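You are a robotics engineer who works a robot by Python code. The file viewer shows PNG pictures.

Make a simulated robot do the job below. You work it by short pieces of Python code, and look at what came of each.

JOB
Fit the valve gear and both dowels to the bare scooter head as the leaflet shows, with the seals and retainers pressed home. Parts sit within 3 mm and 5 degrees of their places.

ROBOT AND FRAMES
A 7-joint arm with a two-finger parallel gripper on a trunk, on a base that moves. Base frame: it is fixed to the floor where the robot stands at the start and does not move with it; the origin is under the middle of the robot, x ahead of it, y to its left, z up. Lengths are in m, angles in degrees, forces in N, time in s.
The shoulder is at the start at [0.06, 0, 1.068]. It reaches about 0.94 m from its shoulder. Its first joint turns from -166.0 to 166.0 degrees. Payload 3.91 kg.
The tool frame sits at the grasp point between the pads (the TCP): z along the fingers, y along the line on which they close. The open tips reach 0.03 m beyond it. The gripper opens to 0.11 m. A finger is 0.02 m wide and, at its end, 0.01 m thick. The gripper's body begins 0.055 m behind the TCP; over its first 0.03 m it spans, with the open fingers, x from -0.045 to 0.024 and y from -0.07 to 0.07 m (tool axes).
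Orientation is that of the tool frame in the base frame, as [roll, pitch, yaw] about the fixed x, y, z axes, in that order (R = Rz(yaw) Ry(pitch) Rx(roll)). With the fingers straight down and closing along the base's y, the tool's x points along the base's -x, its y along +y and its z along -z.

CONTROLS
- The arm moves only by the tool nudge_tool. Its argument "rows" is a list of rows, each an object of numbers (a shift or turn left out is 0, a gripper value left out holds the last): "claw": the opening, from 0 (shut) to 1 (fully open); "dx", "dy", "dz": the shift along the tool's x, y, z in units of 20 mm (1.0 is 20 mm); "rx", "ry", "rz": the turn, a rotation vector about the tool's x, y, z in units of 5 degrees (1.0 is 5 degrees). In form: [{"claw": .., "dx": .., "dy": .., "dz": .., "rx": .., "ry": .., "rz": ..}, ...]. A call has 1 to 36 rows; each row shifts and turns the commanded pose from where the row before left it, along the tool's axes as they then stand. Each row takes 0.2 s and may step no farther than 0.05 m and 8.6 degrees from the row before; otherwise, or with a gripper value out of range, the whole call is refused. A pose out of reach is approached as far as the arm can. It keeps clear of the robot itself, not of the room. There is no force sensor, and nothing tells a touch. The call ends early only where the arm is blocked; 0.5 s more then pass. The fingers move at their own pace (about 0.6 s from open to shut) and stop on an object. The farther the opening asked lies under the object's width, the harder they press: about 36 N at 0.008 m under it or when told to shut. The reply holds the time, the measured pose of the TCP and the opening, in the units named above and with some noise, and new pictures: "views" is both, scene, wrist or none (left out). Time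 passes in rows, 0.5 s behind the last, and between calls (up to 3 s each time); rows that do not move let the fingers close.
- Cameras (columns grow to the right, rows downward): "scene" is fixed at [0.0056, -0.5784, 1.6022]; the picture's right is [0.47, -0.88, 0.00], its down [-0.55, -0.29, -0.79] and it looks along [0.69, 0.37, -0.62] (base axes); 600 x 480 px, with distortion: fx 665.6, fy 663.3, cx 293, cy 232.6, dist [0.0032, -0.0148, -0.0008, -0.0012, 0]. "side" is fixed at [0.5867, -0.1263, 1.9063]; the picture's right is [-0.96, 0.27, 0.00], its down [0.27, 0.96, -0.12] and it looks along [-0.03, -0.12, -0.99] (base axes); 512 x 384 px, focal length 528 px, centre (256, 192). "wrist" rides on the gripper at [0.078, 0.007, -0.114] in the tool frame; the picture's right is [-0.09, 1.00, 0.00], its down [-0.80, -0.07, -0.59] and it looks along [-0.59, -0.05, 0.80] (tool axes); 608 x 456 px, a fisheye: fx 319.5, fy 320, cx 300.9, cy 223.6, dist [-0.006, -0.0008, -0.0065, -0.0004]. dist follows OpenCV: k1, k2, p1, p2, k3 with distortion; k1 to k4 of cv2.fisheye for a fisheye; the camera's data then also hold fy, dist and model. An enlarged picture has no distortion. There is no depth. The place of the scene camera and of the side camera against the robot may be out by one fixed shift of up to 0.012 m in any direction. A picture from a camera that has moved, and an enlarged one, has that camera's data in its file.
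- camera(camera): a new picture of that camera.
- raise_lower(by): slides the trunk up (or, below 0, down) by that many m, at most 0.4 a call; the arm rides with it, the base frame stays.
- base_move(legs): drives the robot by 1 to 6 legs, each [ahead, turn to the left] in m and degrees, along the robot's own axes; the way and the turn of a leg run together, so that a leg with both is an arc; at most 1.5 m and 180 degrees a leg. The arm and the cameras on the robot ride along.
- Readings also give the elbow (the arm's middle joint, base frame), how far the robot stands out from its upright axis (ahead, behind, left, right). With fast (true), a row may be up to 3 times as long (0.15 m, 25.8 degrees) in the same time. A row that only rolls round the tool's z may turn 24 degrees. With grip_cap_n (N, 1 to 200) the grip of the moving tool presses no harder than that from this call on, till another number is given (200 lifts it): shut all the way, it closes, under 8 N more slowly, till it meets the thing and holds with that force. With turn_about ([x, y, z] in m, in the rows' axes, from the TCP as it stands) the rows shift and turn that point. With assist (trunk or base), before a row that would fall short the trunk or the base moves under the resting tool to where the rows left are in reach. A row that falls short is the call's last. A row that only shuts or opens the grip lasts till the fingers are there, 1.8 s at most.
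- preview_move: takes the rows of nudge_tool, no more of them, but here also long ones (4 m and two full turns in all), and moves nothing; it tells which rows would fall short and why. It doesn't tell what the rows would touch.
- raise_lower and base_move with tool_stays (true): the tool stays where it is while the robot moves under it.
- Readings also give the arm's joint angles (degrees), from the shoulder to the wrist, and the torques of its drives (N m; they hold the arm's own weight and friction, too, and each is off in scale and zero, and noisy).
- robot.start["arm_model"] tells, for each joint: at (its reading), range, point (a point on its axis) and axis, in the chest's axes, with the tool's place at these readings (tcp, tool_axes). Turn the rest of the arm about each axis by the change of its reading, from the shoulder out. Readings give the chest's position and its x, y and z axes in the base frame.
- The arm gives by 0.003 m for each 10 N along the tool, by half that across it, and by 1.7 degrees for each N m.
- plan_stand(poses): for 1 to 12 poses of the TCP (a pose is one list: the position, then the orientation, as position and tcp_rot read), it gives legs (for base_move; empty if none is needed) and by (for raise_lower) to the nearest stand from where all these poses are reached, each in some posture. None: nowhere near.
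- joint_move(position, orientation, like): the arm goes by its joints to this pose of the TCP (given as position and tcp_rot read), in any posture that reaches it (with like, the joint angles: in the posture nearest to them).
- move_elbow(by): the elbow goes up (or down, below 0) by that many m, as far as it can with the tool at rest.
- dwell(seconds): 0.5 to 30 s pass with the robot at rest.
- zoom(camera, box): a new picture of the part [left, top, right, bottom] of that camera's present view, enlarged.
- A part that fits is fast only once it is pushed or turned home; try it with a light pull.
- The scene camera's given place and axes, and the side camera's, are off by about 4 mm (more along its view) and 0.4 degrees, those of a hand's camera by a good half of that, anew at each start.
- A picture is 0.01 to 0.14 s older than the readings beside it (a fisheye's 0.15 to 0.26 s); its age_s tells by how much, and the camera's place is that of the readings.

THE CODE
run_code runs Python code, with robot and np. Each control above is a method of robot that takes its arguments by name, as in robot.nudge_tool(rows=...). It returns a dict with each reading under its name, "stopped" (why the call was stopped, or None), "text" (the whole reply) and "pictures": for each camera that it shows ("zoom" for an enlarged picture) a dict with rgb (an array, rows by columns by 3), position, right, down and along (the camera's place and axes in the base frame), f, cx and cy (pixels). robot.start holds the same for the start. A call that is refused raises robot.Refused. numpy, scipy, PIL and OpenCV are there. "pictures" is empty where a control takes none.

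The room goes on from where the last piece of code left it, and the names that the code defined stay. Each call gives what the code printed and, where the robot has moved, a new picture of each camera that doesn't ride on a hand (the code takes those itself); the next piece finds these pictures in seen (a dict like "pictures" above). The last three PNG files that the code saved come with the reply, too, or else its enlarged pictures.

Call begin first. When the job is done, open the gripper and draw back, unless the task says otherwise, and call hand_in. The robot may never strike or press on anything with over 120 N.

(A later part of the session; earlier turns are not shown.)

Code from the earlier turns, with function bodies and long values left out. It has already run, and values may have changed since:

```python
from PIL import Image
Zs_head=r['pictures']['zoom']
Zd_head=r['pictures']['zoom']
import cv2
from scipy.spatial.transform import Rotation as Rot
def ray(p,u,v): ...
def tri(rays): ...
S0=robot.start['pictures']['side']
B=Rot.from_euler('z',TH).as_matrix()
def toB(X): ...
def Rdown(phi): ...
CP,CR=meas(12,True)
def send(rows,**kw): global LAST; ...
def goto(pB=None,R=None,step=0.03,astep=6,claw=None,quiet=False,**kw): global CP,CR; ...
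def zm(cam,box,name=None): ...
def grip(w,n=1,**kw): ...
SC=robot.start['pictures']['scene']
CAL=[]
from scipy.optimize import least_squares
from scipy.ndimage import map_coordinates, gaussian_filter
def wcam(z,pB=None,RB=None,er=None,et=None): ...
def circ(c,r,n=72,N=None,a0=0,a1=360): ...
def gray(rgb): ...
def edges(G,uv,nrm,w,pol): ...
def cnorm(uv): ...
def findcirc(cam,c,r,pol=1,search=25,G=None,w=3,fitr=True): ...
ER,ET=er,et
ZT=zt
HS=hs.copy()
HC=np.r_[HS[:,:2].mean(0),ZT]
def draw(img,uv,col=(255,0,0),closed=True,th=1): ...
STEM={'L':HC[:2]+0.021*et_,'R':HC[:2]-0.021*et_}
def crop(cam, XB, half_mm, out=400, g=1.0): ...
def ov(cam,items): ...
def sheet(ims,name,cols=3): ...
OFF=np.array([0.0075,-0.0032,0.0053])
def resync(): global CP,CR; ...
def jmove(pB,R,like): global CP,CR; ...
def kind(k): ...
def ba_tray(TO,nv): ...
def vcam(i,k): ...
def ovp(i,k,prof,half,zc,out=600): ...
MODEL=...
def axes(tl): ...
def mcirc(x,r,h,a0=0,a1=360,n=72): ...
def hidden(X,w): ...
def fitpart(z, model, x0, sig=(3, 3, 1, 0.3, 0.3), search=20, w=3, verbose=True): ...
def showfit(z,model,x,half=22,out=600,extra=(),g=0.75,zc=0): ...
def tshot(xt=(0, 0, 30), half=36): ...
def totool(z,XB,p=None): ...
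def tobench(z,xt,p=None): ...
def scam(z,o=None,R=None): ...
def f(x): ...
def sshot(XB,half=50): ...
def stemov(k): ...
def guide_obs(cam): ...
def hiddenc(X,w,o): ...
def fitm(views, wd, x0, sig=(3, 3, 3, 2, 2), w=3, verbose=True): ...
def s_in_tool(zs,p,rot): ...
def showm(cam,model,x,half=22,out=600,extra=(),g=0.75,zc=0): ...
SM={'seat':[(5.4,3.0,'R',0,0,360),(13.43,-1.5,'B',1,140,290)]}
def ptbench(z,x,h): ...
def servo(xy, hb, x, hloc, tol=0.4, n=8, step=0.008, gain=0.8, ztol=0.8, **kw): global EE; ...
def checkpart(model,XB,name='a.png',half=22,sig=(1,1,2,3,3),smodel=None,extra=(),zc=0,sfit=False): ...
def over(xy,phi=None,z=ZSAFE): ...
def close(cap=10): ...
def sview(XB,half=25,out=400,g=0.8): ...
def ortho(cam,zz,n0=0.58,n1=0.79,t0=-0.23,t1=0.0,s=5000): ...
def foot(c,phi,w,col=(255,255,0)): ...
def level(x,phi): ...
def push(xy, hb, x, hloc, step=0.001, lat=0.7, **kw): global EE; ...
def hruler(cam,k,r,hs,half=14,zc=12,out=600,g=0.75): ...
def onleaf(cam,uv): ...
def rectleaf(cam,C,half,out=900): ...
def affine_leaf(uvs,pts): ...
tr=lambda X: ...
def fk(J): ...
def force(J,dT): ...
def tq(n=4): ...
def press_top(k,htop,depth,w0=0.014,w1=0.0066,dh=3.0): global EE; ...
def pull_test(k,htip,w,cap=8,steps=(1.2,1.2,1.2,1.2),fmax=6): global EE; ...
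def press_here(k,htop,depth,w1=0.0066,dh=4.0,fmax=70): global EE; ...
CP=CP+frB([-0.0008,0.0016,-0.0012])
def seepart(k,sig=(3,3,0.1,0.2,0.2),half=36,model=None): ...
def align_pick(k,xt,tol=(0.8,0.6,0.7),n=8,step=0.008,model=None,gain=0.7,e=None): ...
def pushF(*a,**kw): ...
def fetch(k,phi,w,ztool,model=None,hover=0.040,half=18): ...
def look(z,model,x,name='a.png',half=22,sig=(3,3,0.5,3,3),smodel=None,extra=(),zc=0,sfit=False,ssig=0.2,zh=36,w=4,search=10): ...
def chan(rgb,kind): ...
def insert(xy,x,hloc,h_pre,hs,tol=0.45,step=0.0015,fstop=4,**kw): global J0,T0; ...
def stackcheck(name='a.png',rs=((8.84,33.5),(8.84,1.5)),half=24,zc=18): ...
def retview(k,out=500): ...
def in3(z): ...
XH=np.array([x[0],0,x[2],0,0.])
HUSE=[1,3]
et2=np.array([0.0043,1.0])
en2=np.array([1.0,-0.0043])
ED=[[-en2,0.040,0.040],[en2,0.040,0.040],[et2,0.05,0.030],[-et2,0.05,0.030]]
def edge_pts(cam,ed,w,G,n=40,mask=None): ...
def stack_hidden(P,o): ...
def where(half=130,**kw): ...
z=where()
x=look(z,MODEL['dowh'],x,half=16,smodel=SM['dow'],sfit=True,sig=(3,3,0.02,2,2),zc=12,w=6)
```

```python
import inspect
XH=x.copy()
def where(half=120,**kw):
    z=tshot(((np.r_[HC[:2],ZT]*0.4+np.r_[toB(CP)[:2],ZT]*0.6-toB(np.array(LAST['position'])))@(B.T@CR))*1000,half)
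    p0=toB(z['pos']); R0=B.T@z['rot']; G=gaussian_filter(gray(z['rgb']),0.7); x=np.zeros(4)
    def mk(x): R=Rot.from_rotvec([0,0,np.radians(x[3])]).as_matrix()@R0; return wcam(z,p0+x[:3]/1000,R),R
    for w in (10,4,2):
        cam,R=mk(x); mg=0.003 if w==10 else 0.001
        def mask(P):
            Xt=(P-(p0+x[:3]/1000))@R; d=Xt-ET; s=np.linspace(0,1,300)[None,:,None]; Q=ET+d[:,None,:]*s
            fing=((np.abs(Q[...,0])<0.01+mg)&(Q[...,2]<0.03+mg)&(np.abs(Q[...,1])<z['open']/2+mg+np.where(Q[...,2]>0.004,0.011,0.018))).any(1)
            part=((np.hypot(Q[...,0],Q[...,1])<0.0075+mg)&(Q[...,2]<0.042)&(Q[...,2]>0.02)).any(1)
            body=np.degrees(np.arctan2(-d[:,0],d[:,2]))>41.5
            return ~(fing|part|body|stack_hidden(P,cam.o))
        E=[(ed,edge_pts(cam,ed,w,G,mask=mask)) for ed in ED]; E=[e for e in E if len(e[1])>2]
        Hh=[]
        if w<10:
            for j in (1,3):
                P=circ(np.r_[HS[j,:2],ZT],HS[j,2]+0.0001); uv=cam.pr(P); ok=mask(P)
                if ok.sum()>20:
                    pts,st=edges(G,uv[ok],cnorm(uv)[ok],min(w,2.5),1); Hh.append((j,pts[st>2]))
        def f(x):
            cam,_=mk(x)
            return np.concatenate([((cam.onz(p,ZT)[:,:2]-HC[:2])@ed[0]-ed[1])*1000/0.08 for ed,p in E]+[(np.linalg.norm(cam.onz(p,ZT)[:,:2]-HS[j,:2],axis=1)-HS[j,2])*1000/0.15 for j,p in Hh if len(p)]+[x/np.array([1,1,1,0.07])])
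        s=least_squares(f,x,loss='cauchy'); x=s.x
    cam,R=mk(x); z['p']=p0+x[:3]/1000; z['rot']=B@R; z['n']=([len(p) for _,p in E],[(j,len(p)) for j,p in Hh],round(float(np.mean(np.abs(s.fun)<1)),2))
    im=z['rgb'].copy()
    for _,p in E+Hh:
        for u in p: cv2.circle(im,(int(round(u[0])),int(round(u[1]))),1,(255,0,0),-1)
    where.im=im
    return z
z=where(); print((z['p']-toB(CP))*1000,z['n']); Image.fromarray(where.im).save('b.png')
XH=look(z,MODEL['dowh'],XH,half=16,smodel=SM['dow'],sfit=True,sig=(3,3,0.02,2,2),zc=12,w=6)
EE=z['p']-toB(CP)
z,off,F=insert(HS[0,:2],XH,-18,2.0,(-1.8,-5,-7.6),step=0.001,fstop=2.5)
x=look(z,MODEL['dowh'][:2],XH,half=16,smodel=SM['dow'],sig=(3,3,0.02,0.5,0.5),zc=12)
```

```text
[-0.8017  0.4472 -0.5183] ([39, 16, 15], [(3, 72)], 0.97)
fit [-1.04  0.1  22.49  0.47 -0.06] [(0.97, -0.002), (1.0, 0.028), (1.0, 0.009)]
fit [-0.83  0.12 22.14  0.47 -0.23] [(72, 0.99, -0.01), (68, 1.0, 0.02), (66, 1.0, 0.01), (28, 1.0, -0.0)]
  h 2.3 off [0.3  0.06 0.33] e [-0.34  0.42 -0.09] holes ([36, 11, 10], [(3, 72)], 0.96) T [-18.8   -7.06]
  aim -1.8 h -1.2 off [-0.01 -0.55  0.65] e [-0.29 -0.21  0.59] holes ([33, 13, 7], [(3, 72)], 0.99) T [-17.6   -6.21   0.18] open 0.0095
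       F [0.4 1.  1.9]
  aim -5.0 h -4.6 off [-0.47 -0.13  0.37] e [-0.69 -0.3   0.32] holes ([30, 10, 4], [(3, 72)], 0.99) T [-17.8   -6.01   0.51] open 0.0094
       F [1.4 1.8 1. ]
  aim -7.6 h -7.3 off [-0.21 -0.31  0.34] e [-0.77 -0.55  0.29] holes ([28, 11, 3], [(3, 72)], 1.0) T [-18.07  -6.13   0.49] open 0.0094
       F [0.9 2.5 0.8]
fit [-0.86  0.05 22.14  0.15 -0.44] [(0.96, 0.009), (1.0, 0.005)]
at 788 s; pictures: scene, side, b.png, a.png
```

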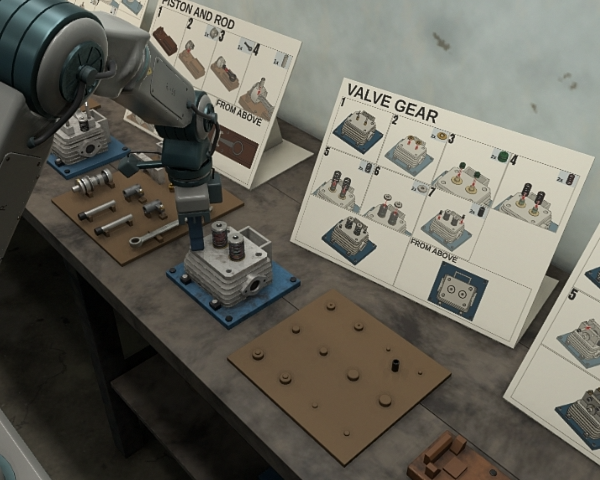

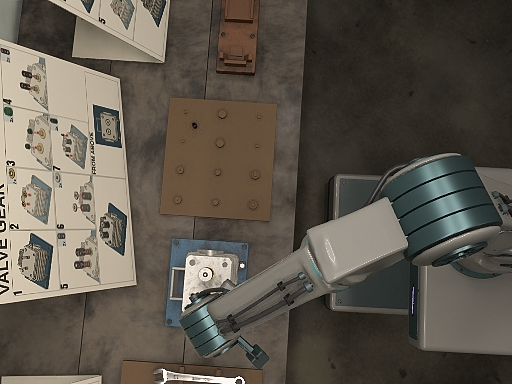

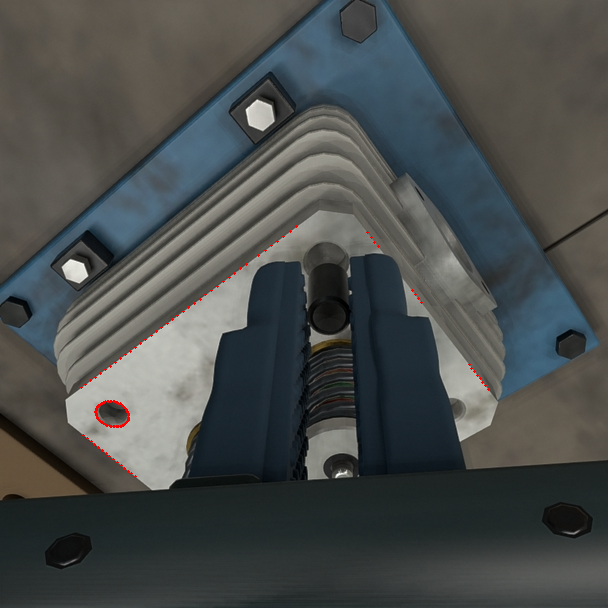

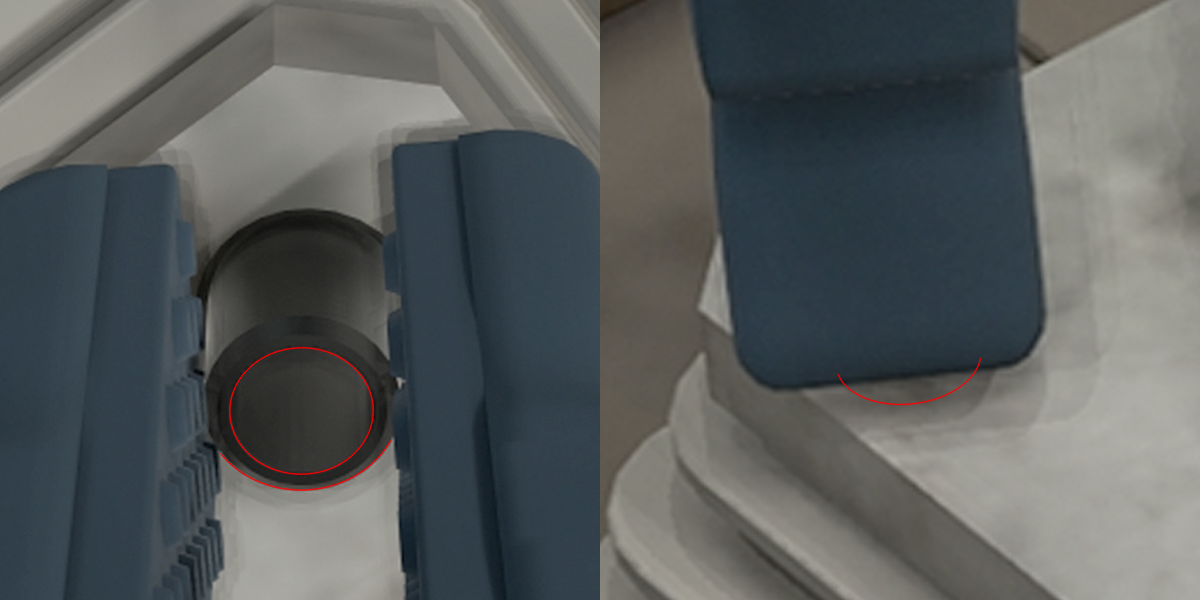

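```python
z,off,F=pushF(HS[0,:2],-9.2,XH,-18,step=0.001,lat=1.0)
grip(0.018); goto(toB(CP)+[0,0,0.02],step=0.005,quiet=True)
def dowview(j,z):
    XB=np.r_[HS[j,:2],ZT+0.005]; zw=tshot(totool(z,XB)); zs=sshot(XB); ims=[]
    for cam in (wcam(zw,z['p'],B.T@z['rot']),scam(zs)):
        c=crop(cam,XB,14,500,0.7); ims.append(ov(c,[(np.r_[HS[j,:2],ZT+0.010],0.0036,(0,255,255)),(np.r_[HS[j,:2],ZT+0.0092],0.005,(255,0,0)),(np.r_[HS[j,:2],ZT],0.006,(0,255,0))]))
    return ims
goto(toB(CP)+[0,0,0.03],step=0.01,quiet=True)
z=where(); print(z['n']); sheet(dowview(0,z),'a.png',2)
z,x=fetch('dowB',147,0.018,22.3)
sheet([showfit(z,MODEL['dow'],x,15,extra=[(5,-17.2)],zc=8).rgb],'b.png',1)
```

```text
aim -9.2 h -8.0 off [-0.18 -0.39  1.18] e [-0.95 -0.94  1.13] holes ([29, 11], [(3, 72)], 1.0) T [-17.14  -5.85   0.45] open 0.0094
       F [0.4 2.8 2.7]
([40, 21, 12], [(3, 72)], 0.99)
fit [ 1.03 -0.27 40.09  0.04 -1.18] [(0.99, 0.039), (0.97, -0.005)]
 expected [ 0.13  0.12 40.12  0.    0.  ]
0 part in tool [-0.12  0.7  21.96 -0.01  1.77] [(0.78, 0.078), (0.75, -0.027)] e [ 0.28 -0.99 -0.28] read [-0.5 -0.9 -0.4]
1 part in tool [-0.18 -0.38 22.46  0.04  1.29] [(0.75, 0.097), (0.76, -0.036)] e [ 0.27 -0.38 -0.03] read [ 0.1 -1.2 -0. ]
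at 801 s; pictures: scene, side, a.png, b.png
```

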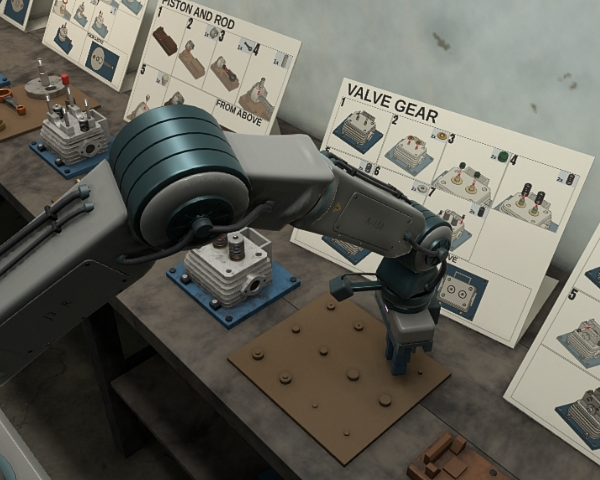

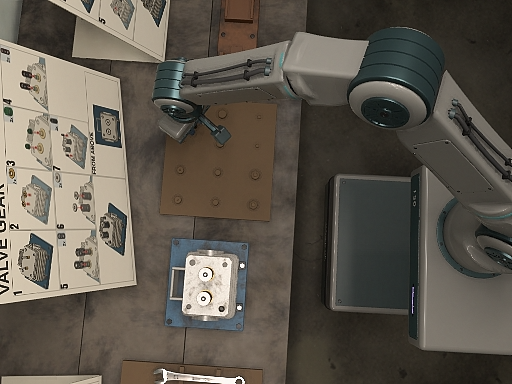

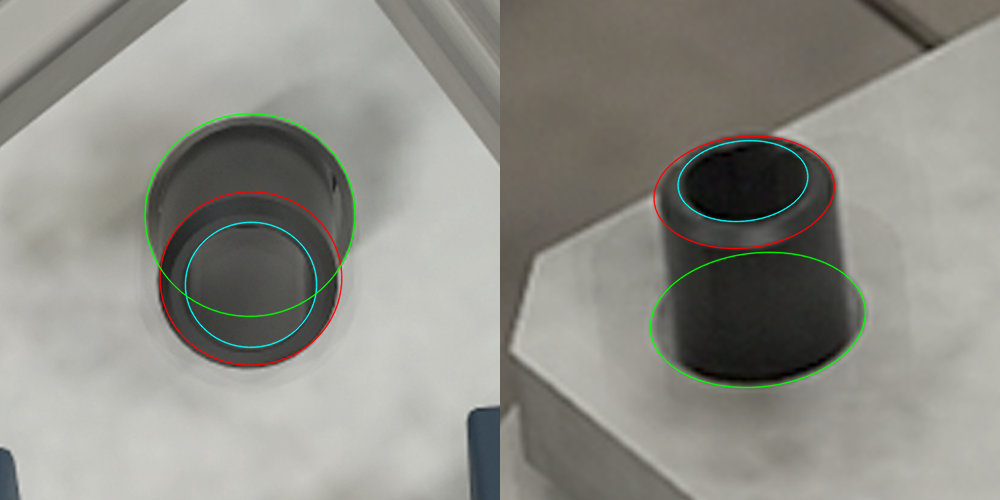

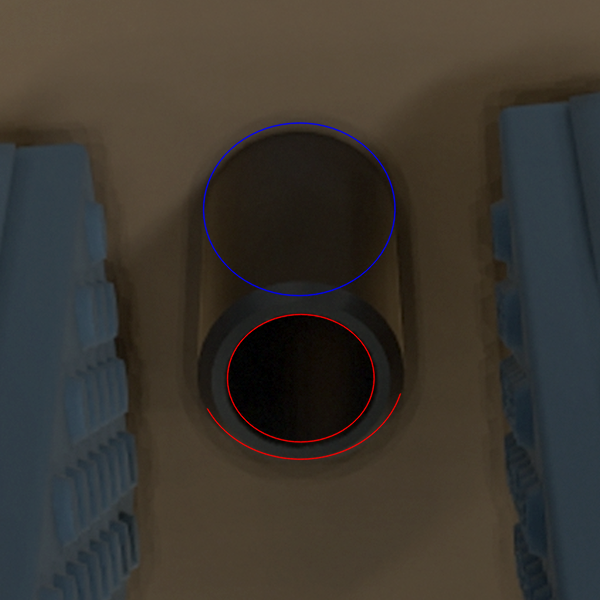

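```python
X,e_=tri([ray(Zs_head,443,126),ray(Zd_head,96,137)]); print('tunnel corner',toB(X)+OFF,'head top',ZT)
close(12)
goto(toB(CP)+[0,0,0.012],step=0.003,quiet=True)
XH=np.array([x[0],0,x[2],0,0.])
over(HS[2,:2],147,z=1.02); EE=np.array([-0.0003,-0.0005,-0.0002])
z,off=servo(HS[2,:2],14,XH,-18,n=1,step=0.012); Image.fromarray(where.im).save('b.png')
x=look(z,MODEL['dowh'],XH,half=16,smodel=SM['dow'],sfit=True,sig=(3,3,0.02,2,2),zc=12,w=6)
```

```text
tunnel corner [0.7537 0.0985 0.9205] head top 0.9205174148659775
closed 0.0088 None
  h 13.9 off [-1.04  1.54 -0.14] e [-1.28  1.14 -0.3 ] holes ([28, 32, 27, 29], [(1, 44), (3, 72)], 1.0) T [-20.41  -7.57]
fit [-0.31  0.08 22.46 -0.05 -0.12] [(1.0, 0.011), (0.3, -0.156), (0.82, -0.009)]
fit [-0.    0.09 21.89 -0.13 -0.28] [(72, 1.0, -0.0), (60, 0.32, -0.16), (60, 0.82, -0.01), (18, 1.0, -0.01)]
at 809 s; pictures: scene, side, b.png, a.png
```

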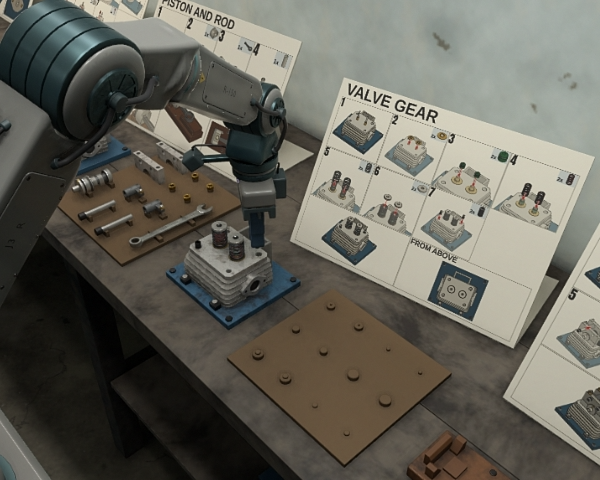

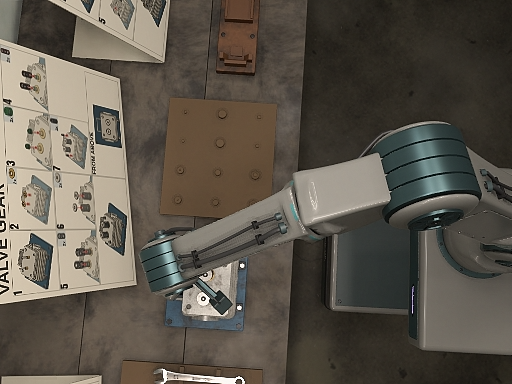

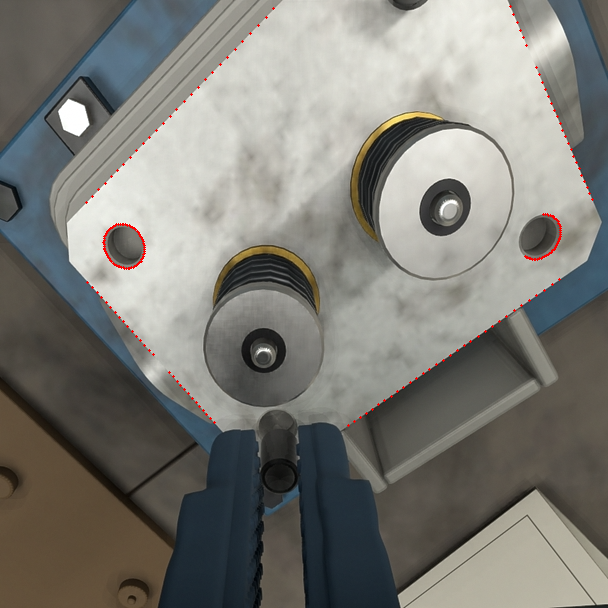

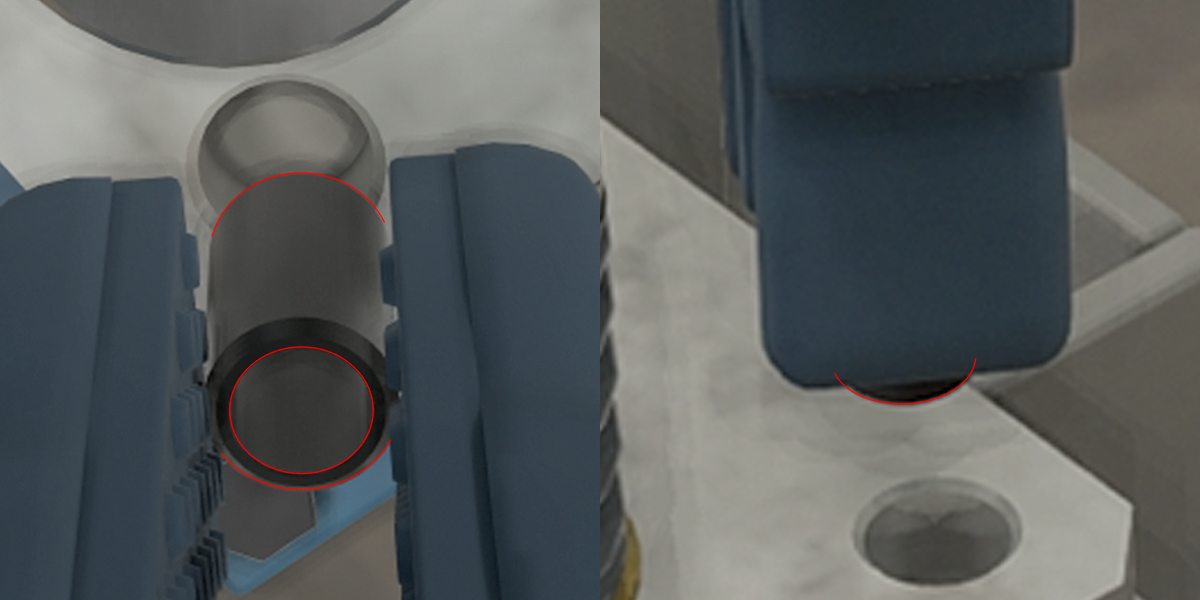

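```python
XH=x.copy()
z,off,F=insert(HS[2,:2],XH,-18,2.0,(-1.8,-5,-7.4,-8.8),step=0.001,fstop=2.5)
x=look(z,MODEL['dowh'][:1],XH,half=16,smodel=SM['dow'],sig=(3,3,0.02,0.5,0.5),zc=12)
```

```text
h 1.5 off [-0.05 -0.51 -0.53] e [-1.07  0.4  -0.77] holes ([23, 33, 18, 23], [(1, 32), (3, 72)], 1.0) T [-20.33  -7.4 ]
  h 1.6 off [ 0.03 -0.52 -0.4 ] e [-0.83 -0.2  -1.02] holes ([24, 33, 18, 25], [(1, 34), (3, 72)], 0.99) T [-20.25  -7.32]
  h 2.5 off [ 0.1  -0.43  0.49] e [-0.56 -0.59 -0.32] holes ([24, 33, 17, 24], [(1, 34), (3, 72)], 0.99) T [-20.17  -7.35]
  aim -1.8 h -2.5 off [ 0.02 -0.12 -0.75] e [-0.43 -0.59 -0.94] holes ([23, 33, 15, 23], [(1, 30), (3, 72)], 0.99) T [-20.59  -7.26   0.  ] open 0.0087
       F [ 0.3 -0.  -0.4]
  aim -5.0 h -5.2 off [-0.47  0.14 -0.22] e [-0.81 -0.33 -0.42] holes ([21, 33, 10, 22], [(1, 26), (3, 72)], 0.99) T [-19.38  -5.33   0.68] open 0.0087
       F [ 3.6 -0.2  1.2]
  aim -7.4 h -6.5 off [-0.41  0.1   0.87] e [-1.06 -0.17  0.68] holes ([22, 33, 10, 22], [(1, 25), (3, 72)], 0.99) T [-20.05  -7.42   0.09] open 0.0087
       F [ 0.3  0.1 -0. ]
  aim -8.8 h -8.0 off [-0.27  0.23  0.81] e [-1.11  0.09  0.62] holes ([20, 32, 5, 22], [(1, 11), (3, 72)], 0.99) T [-20.29  -7.08  -0.03] open 0.0087
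       F [0.1 0.1 0.3]
fit [-0.09 -0.01 21.89  0.18 -0.24] [(1.0, 0.001)]
at 820 s; pictures: scene, side, a.png
```

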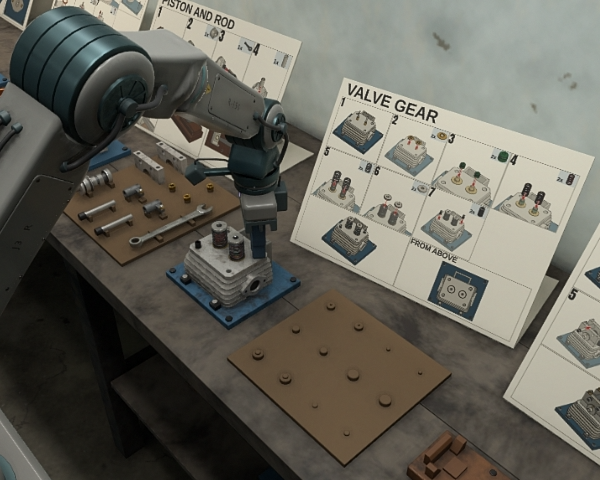

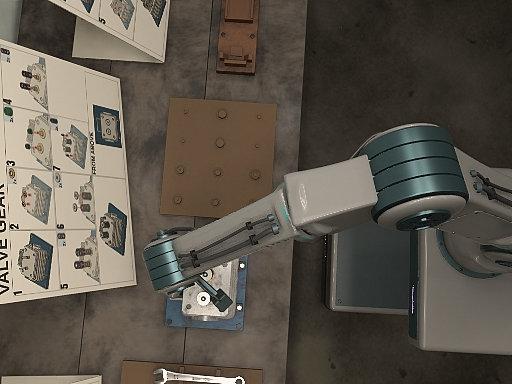

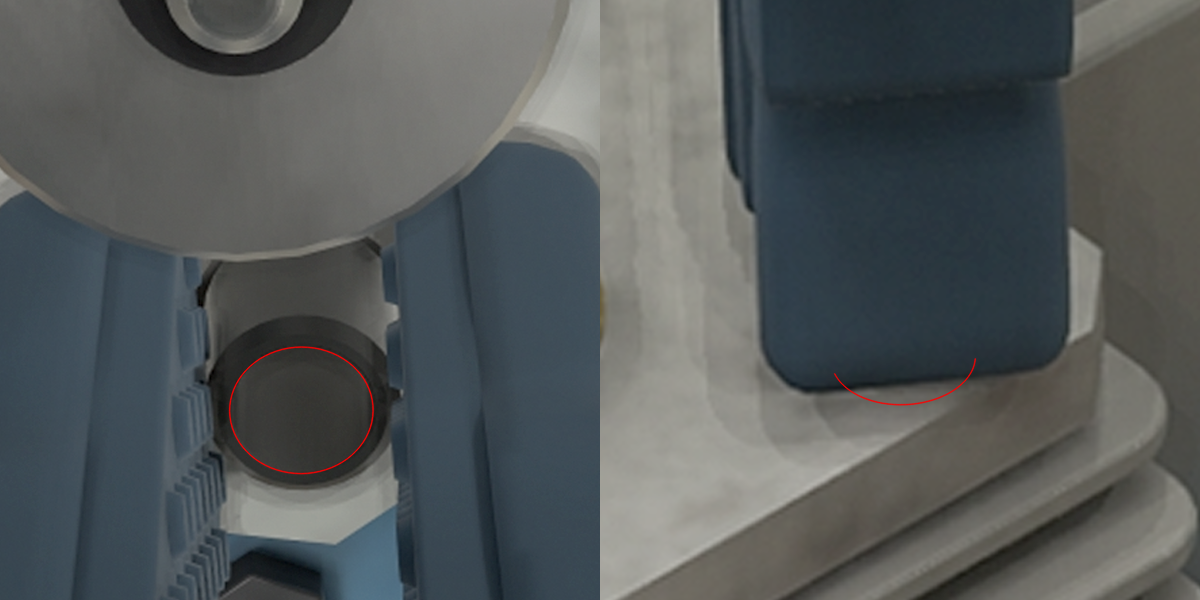

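```python
grip(0.018); goto(toB(CP)+[0,0,0.02],step=0.005,quiet=True); goto(toB(CP)+[0,0,0.05],step=0.0125,quiet=True)
grip(0.11)
goto([0.688,0.128,1.025],Rdown(180),astep=8,quiet=True)
z=where(); print(z['n'])
sheet(dowview(0,z)+dowview(2,z),'a.png',2)
ims=[]
for k in 'LR':
    XB=np.r_[STEM[k],ZT+0.02]; zw=tshot(totool(z,XB),40); zs=sshot(XB)
    for cam in (wcam(zw,z['p'],B.T@z['rot']),scam(zs)):
        c=crop(cam,XB,27,550,0.7); ims.append(ov(c,[(np.r_[STEM[k],ZT+0.0382],0.00458,(0,255,255)),(np.r_[STEM[k],ZT+0.0382],0.01175,(0,255,255))]))
        v=cam.o[:2]-STEM[k]; a=np.degrees(np.arctan2(v[1],v[0]))
        for r_,h in ((13.5,0),(12.07,1.5)): draw(c.rgb,c.pr(circ(np.r_[STEM[k],ZT+h/1000],r_/1000,40,a0=a-70,a1=a+70)),(255,0,0),closed=False)
sheet(ims,'b.png',2)
zm('scene',[165,205,305,317],'c.png');
```

```text
([40, 30, 31], [(3, 72)], 0.96)
at 828 s; pictures: scene, side, a.png, b.png, c.png
```

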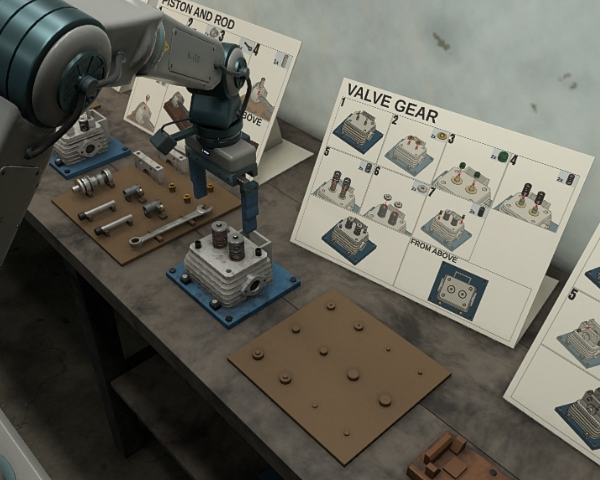

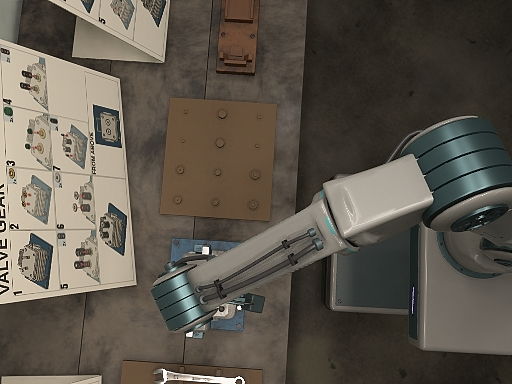

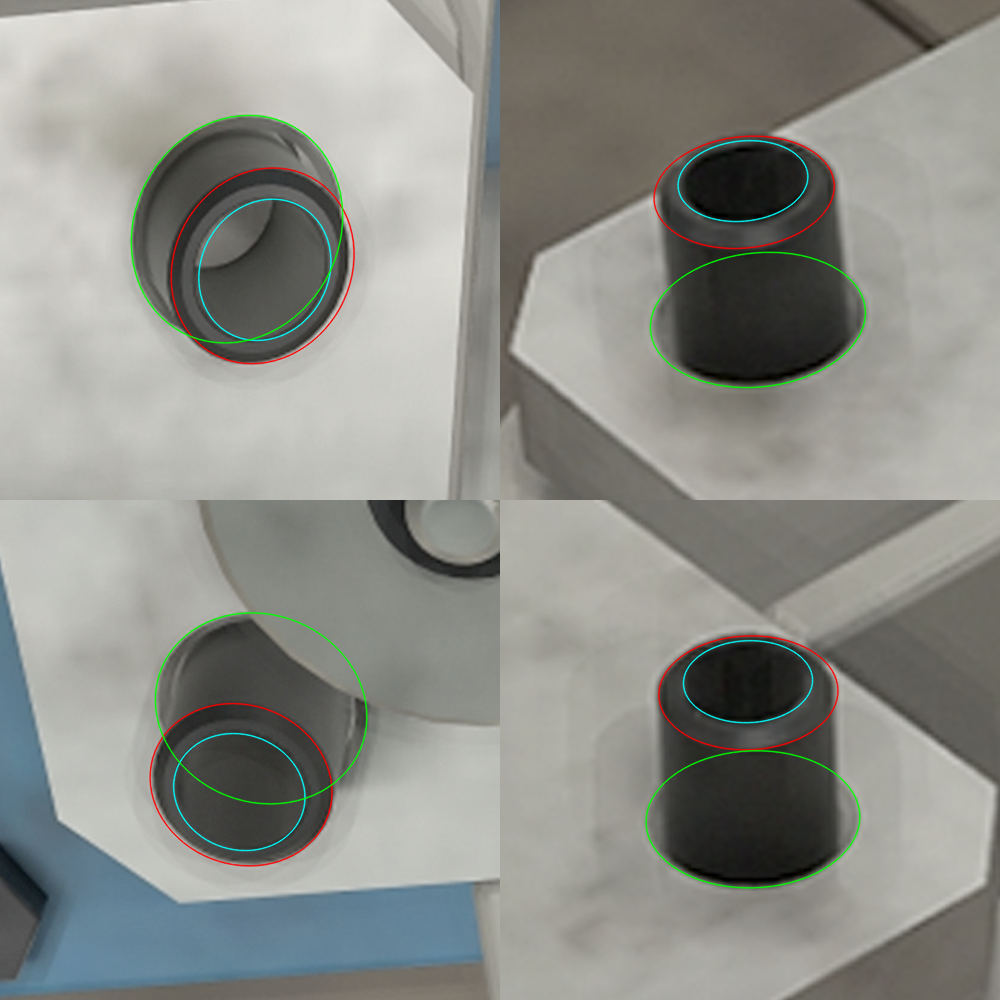

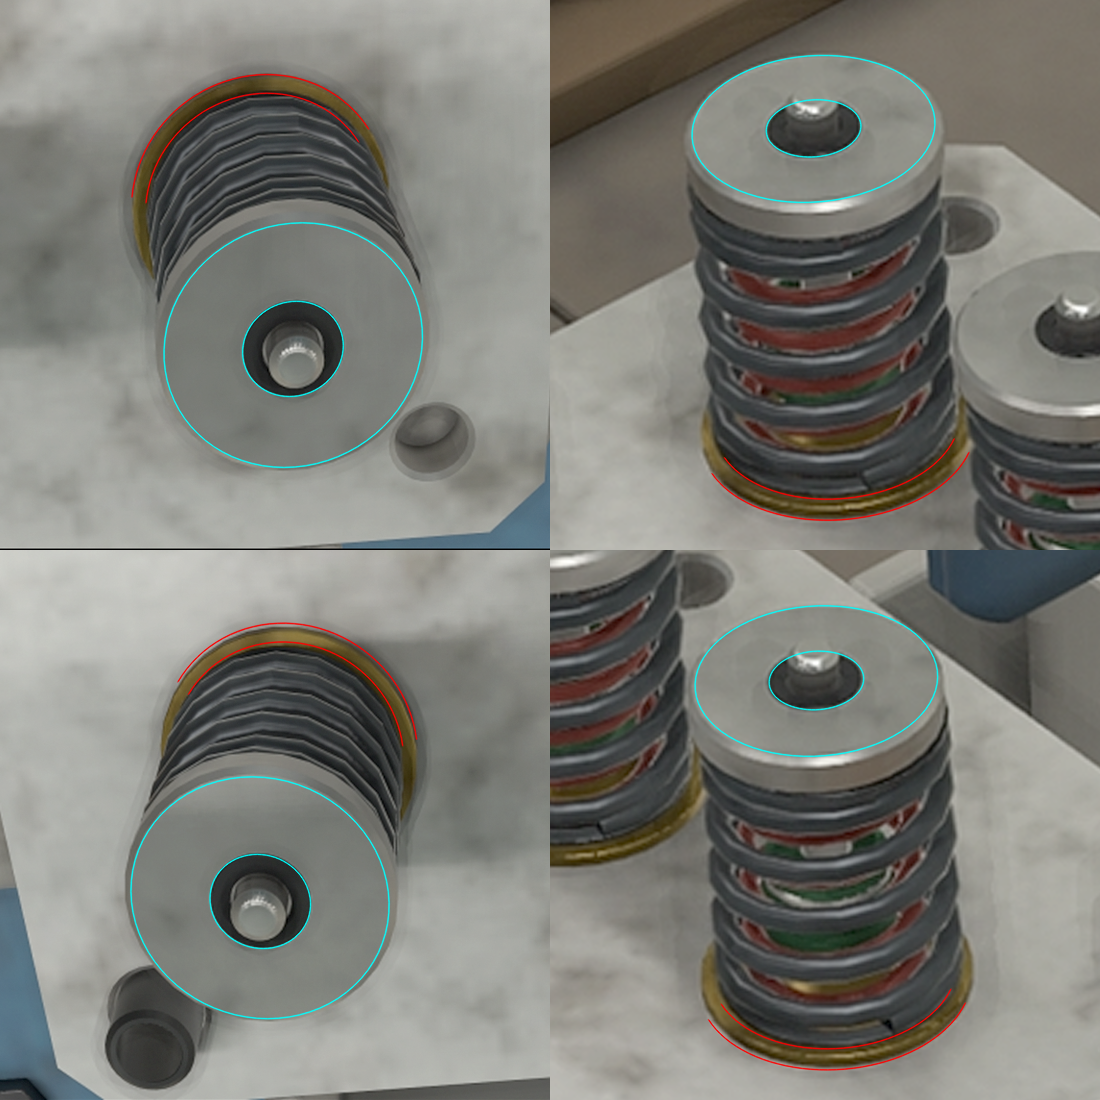

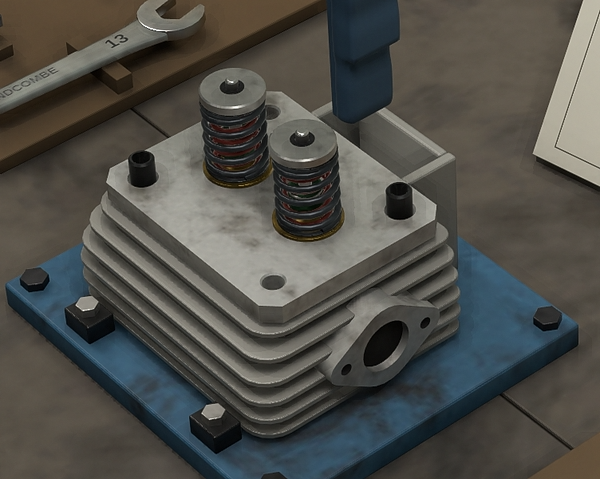

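```python
goto(toB(CP)+[0,0,0.08],quiet=True)
r=goto([0.42,-0.30,1.17],Rdown(180),astep=8); print(r['opening'])
robot.dwell(seconds=2)
a=robot.camera(camera='scene')['pictures']['scene']['rgb']; b=robot.camera(camera='side')['pictures']['side']['rgb']
def dif(n,o):
    n=cv2.GaussianBlur(n.astype(float),(0,0),1); o=cv2.GaussianBlur(o.astype(float),(0,0),1); n*=np.median(o)/np.median(n)
    return np.clip(np.abs(n-o)*4,0,255).astype(np.uint8)
d2=np.zeros((480,512,3),np.uint8); d2[:384]=dif(b,S0['rgb'])
Image.fromarray(np.hstack([dif(a,SC['rgb']),d2])).save('a.png')
zm('side',[150,235,270,325],'b.png');
```

```text
cmd [ 0.42 -0.3   1.17] err mm [-0.8 -1.  -3.9] deg [ 0.3 -0.1  0.3] open 0.1098
0.1098
at 835 s; pictures: scene, side, a.png, b.png
```

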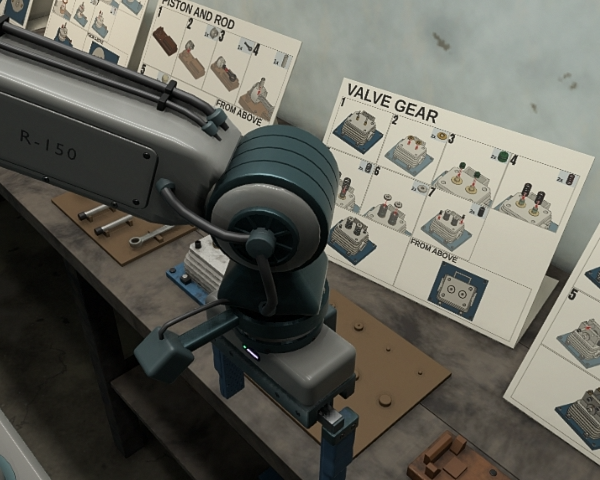

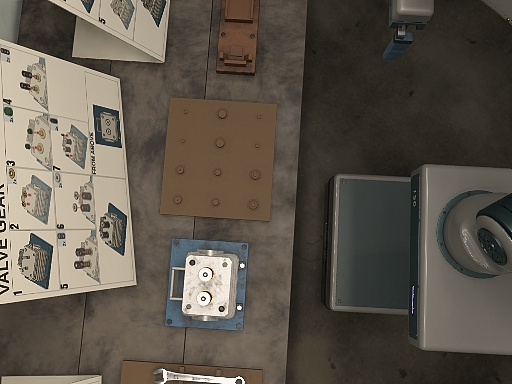

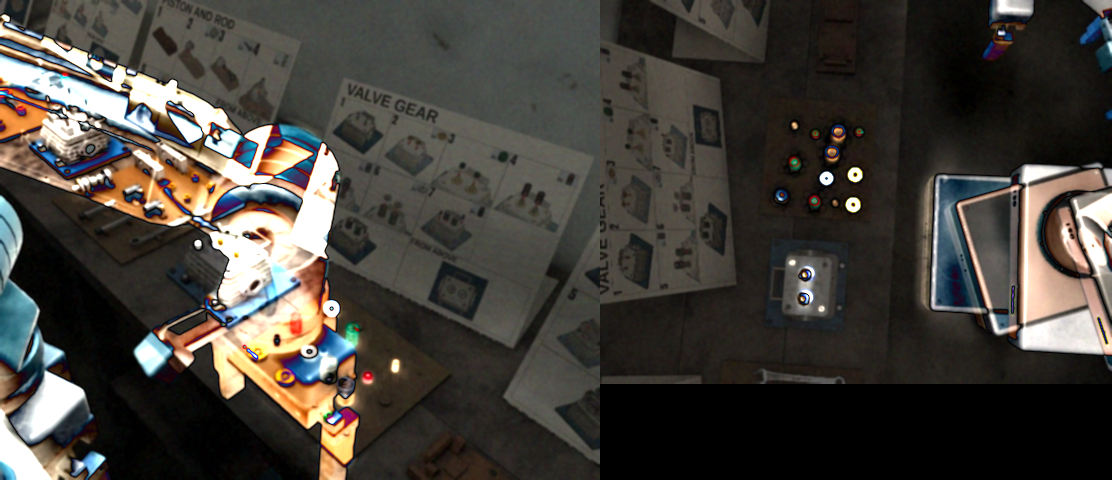

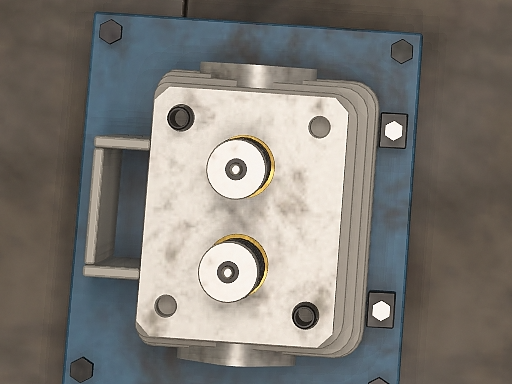

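Request:
hand_in()

```text
Handed in.
```

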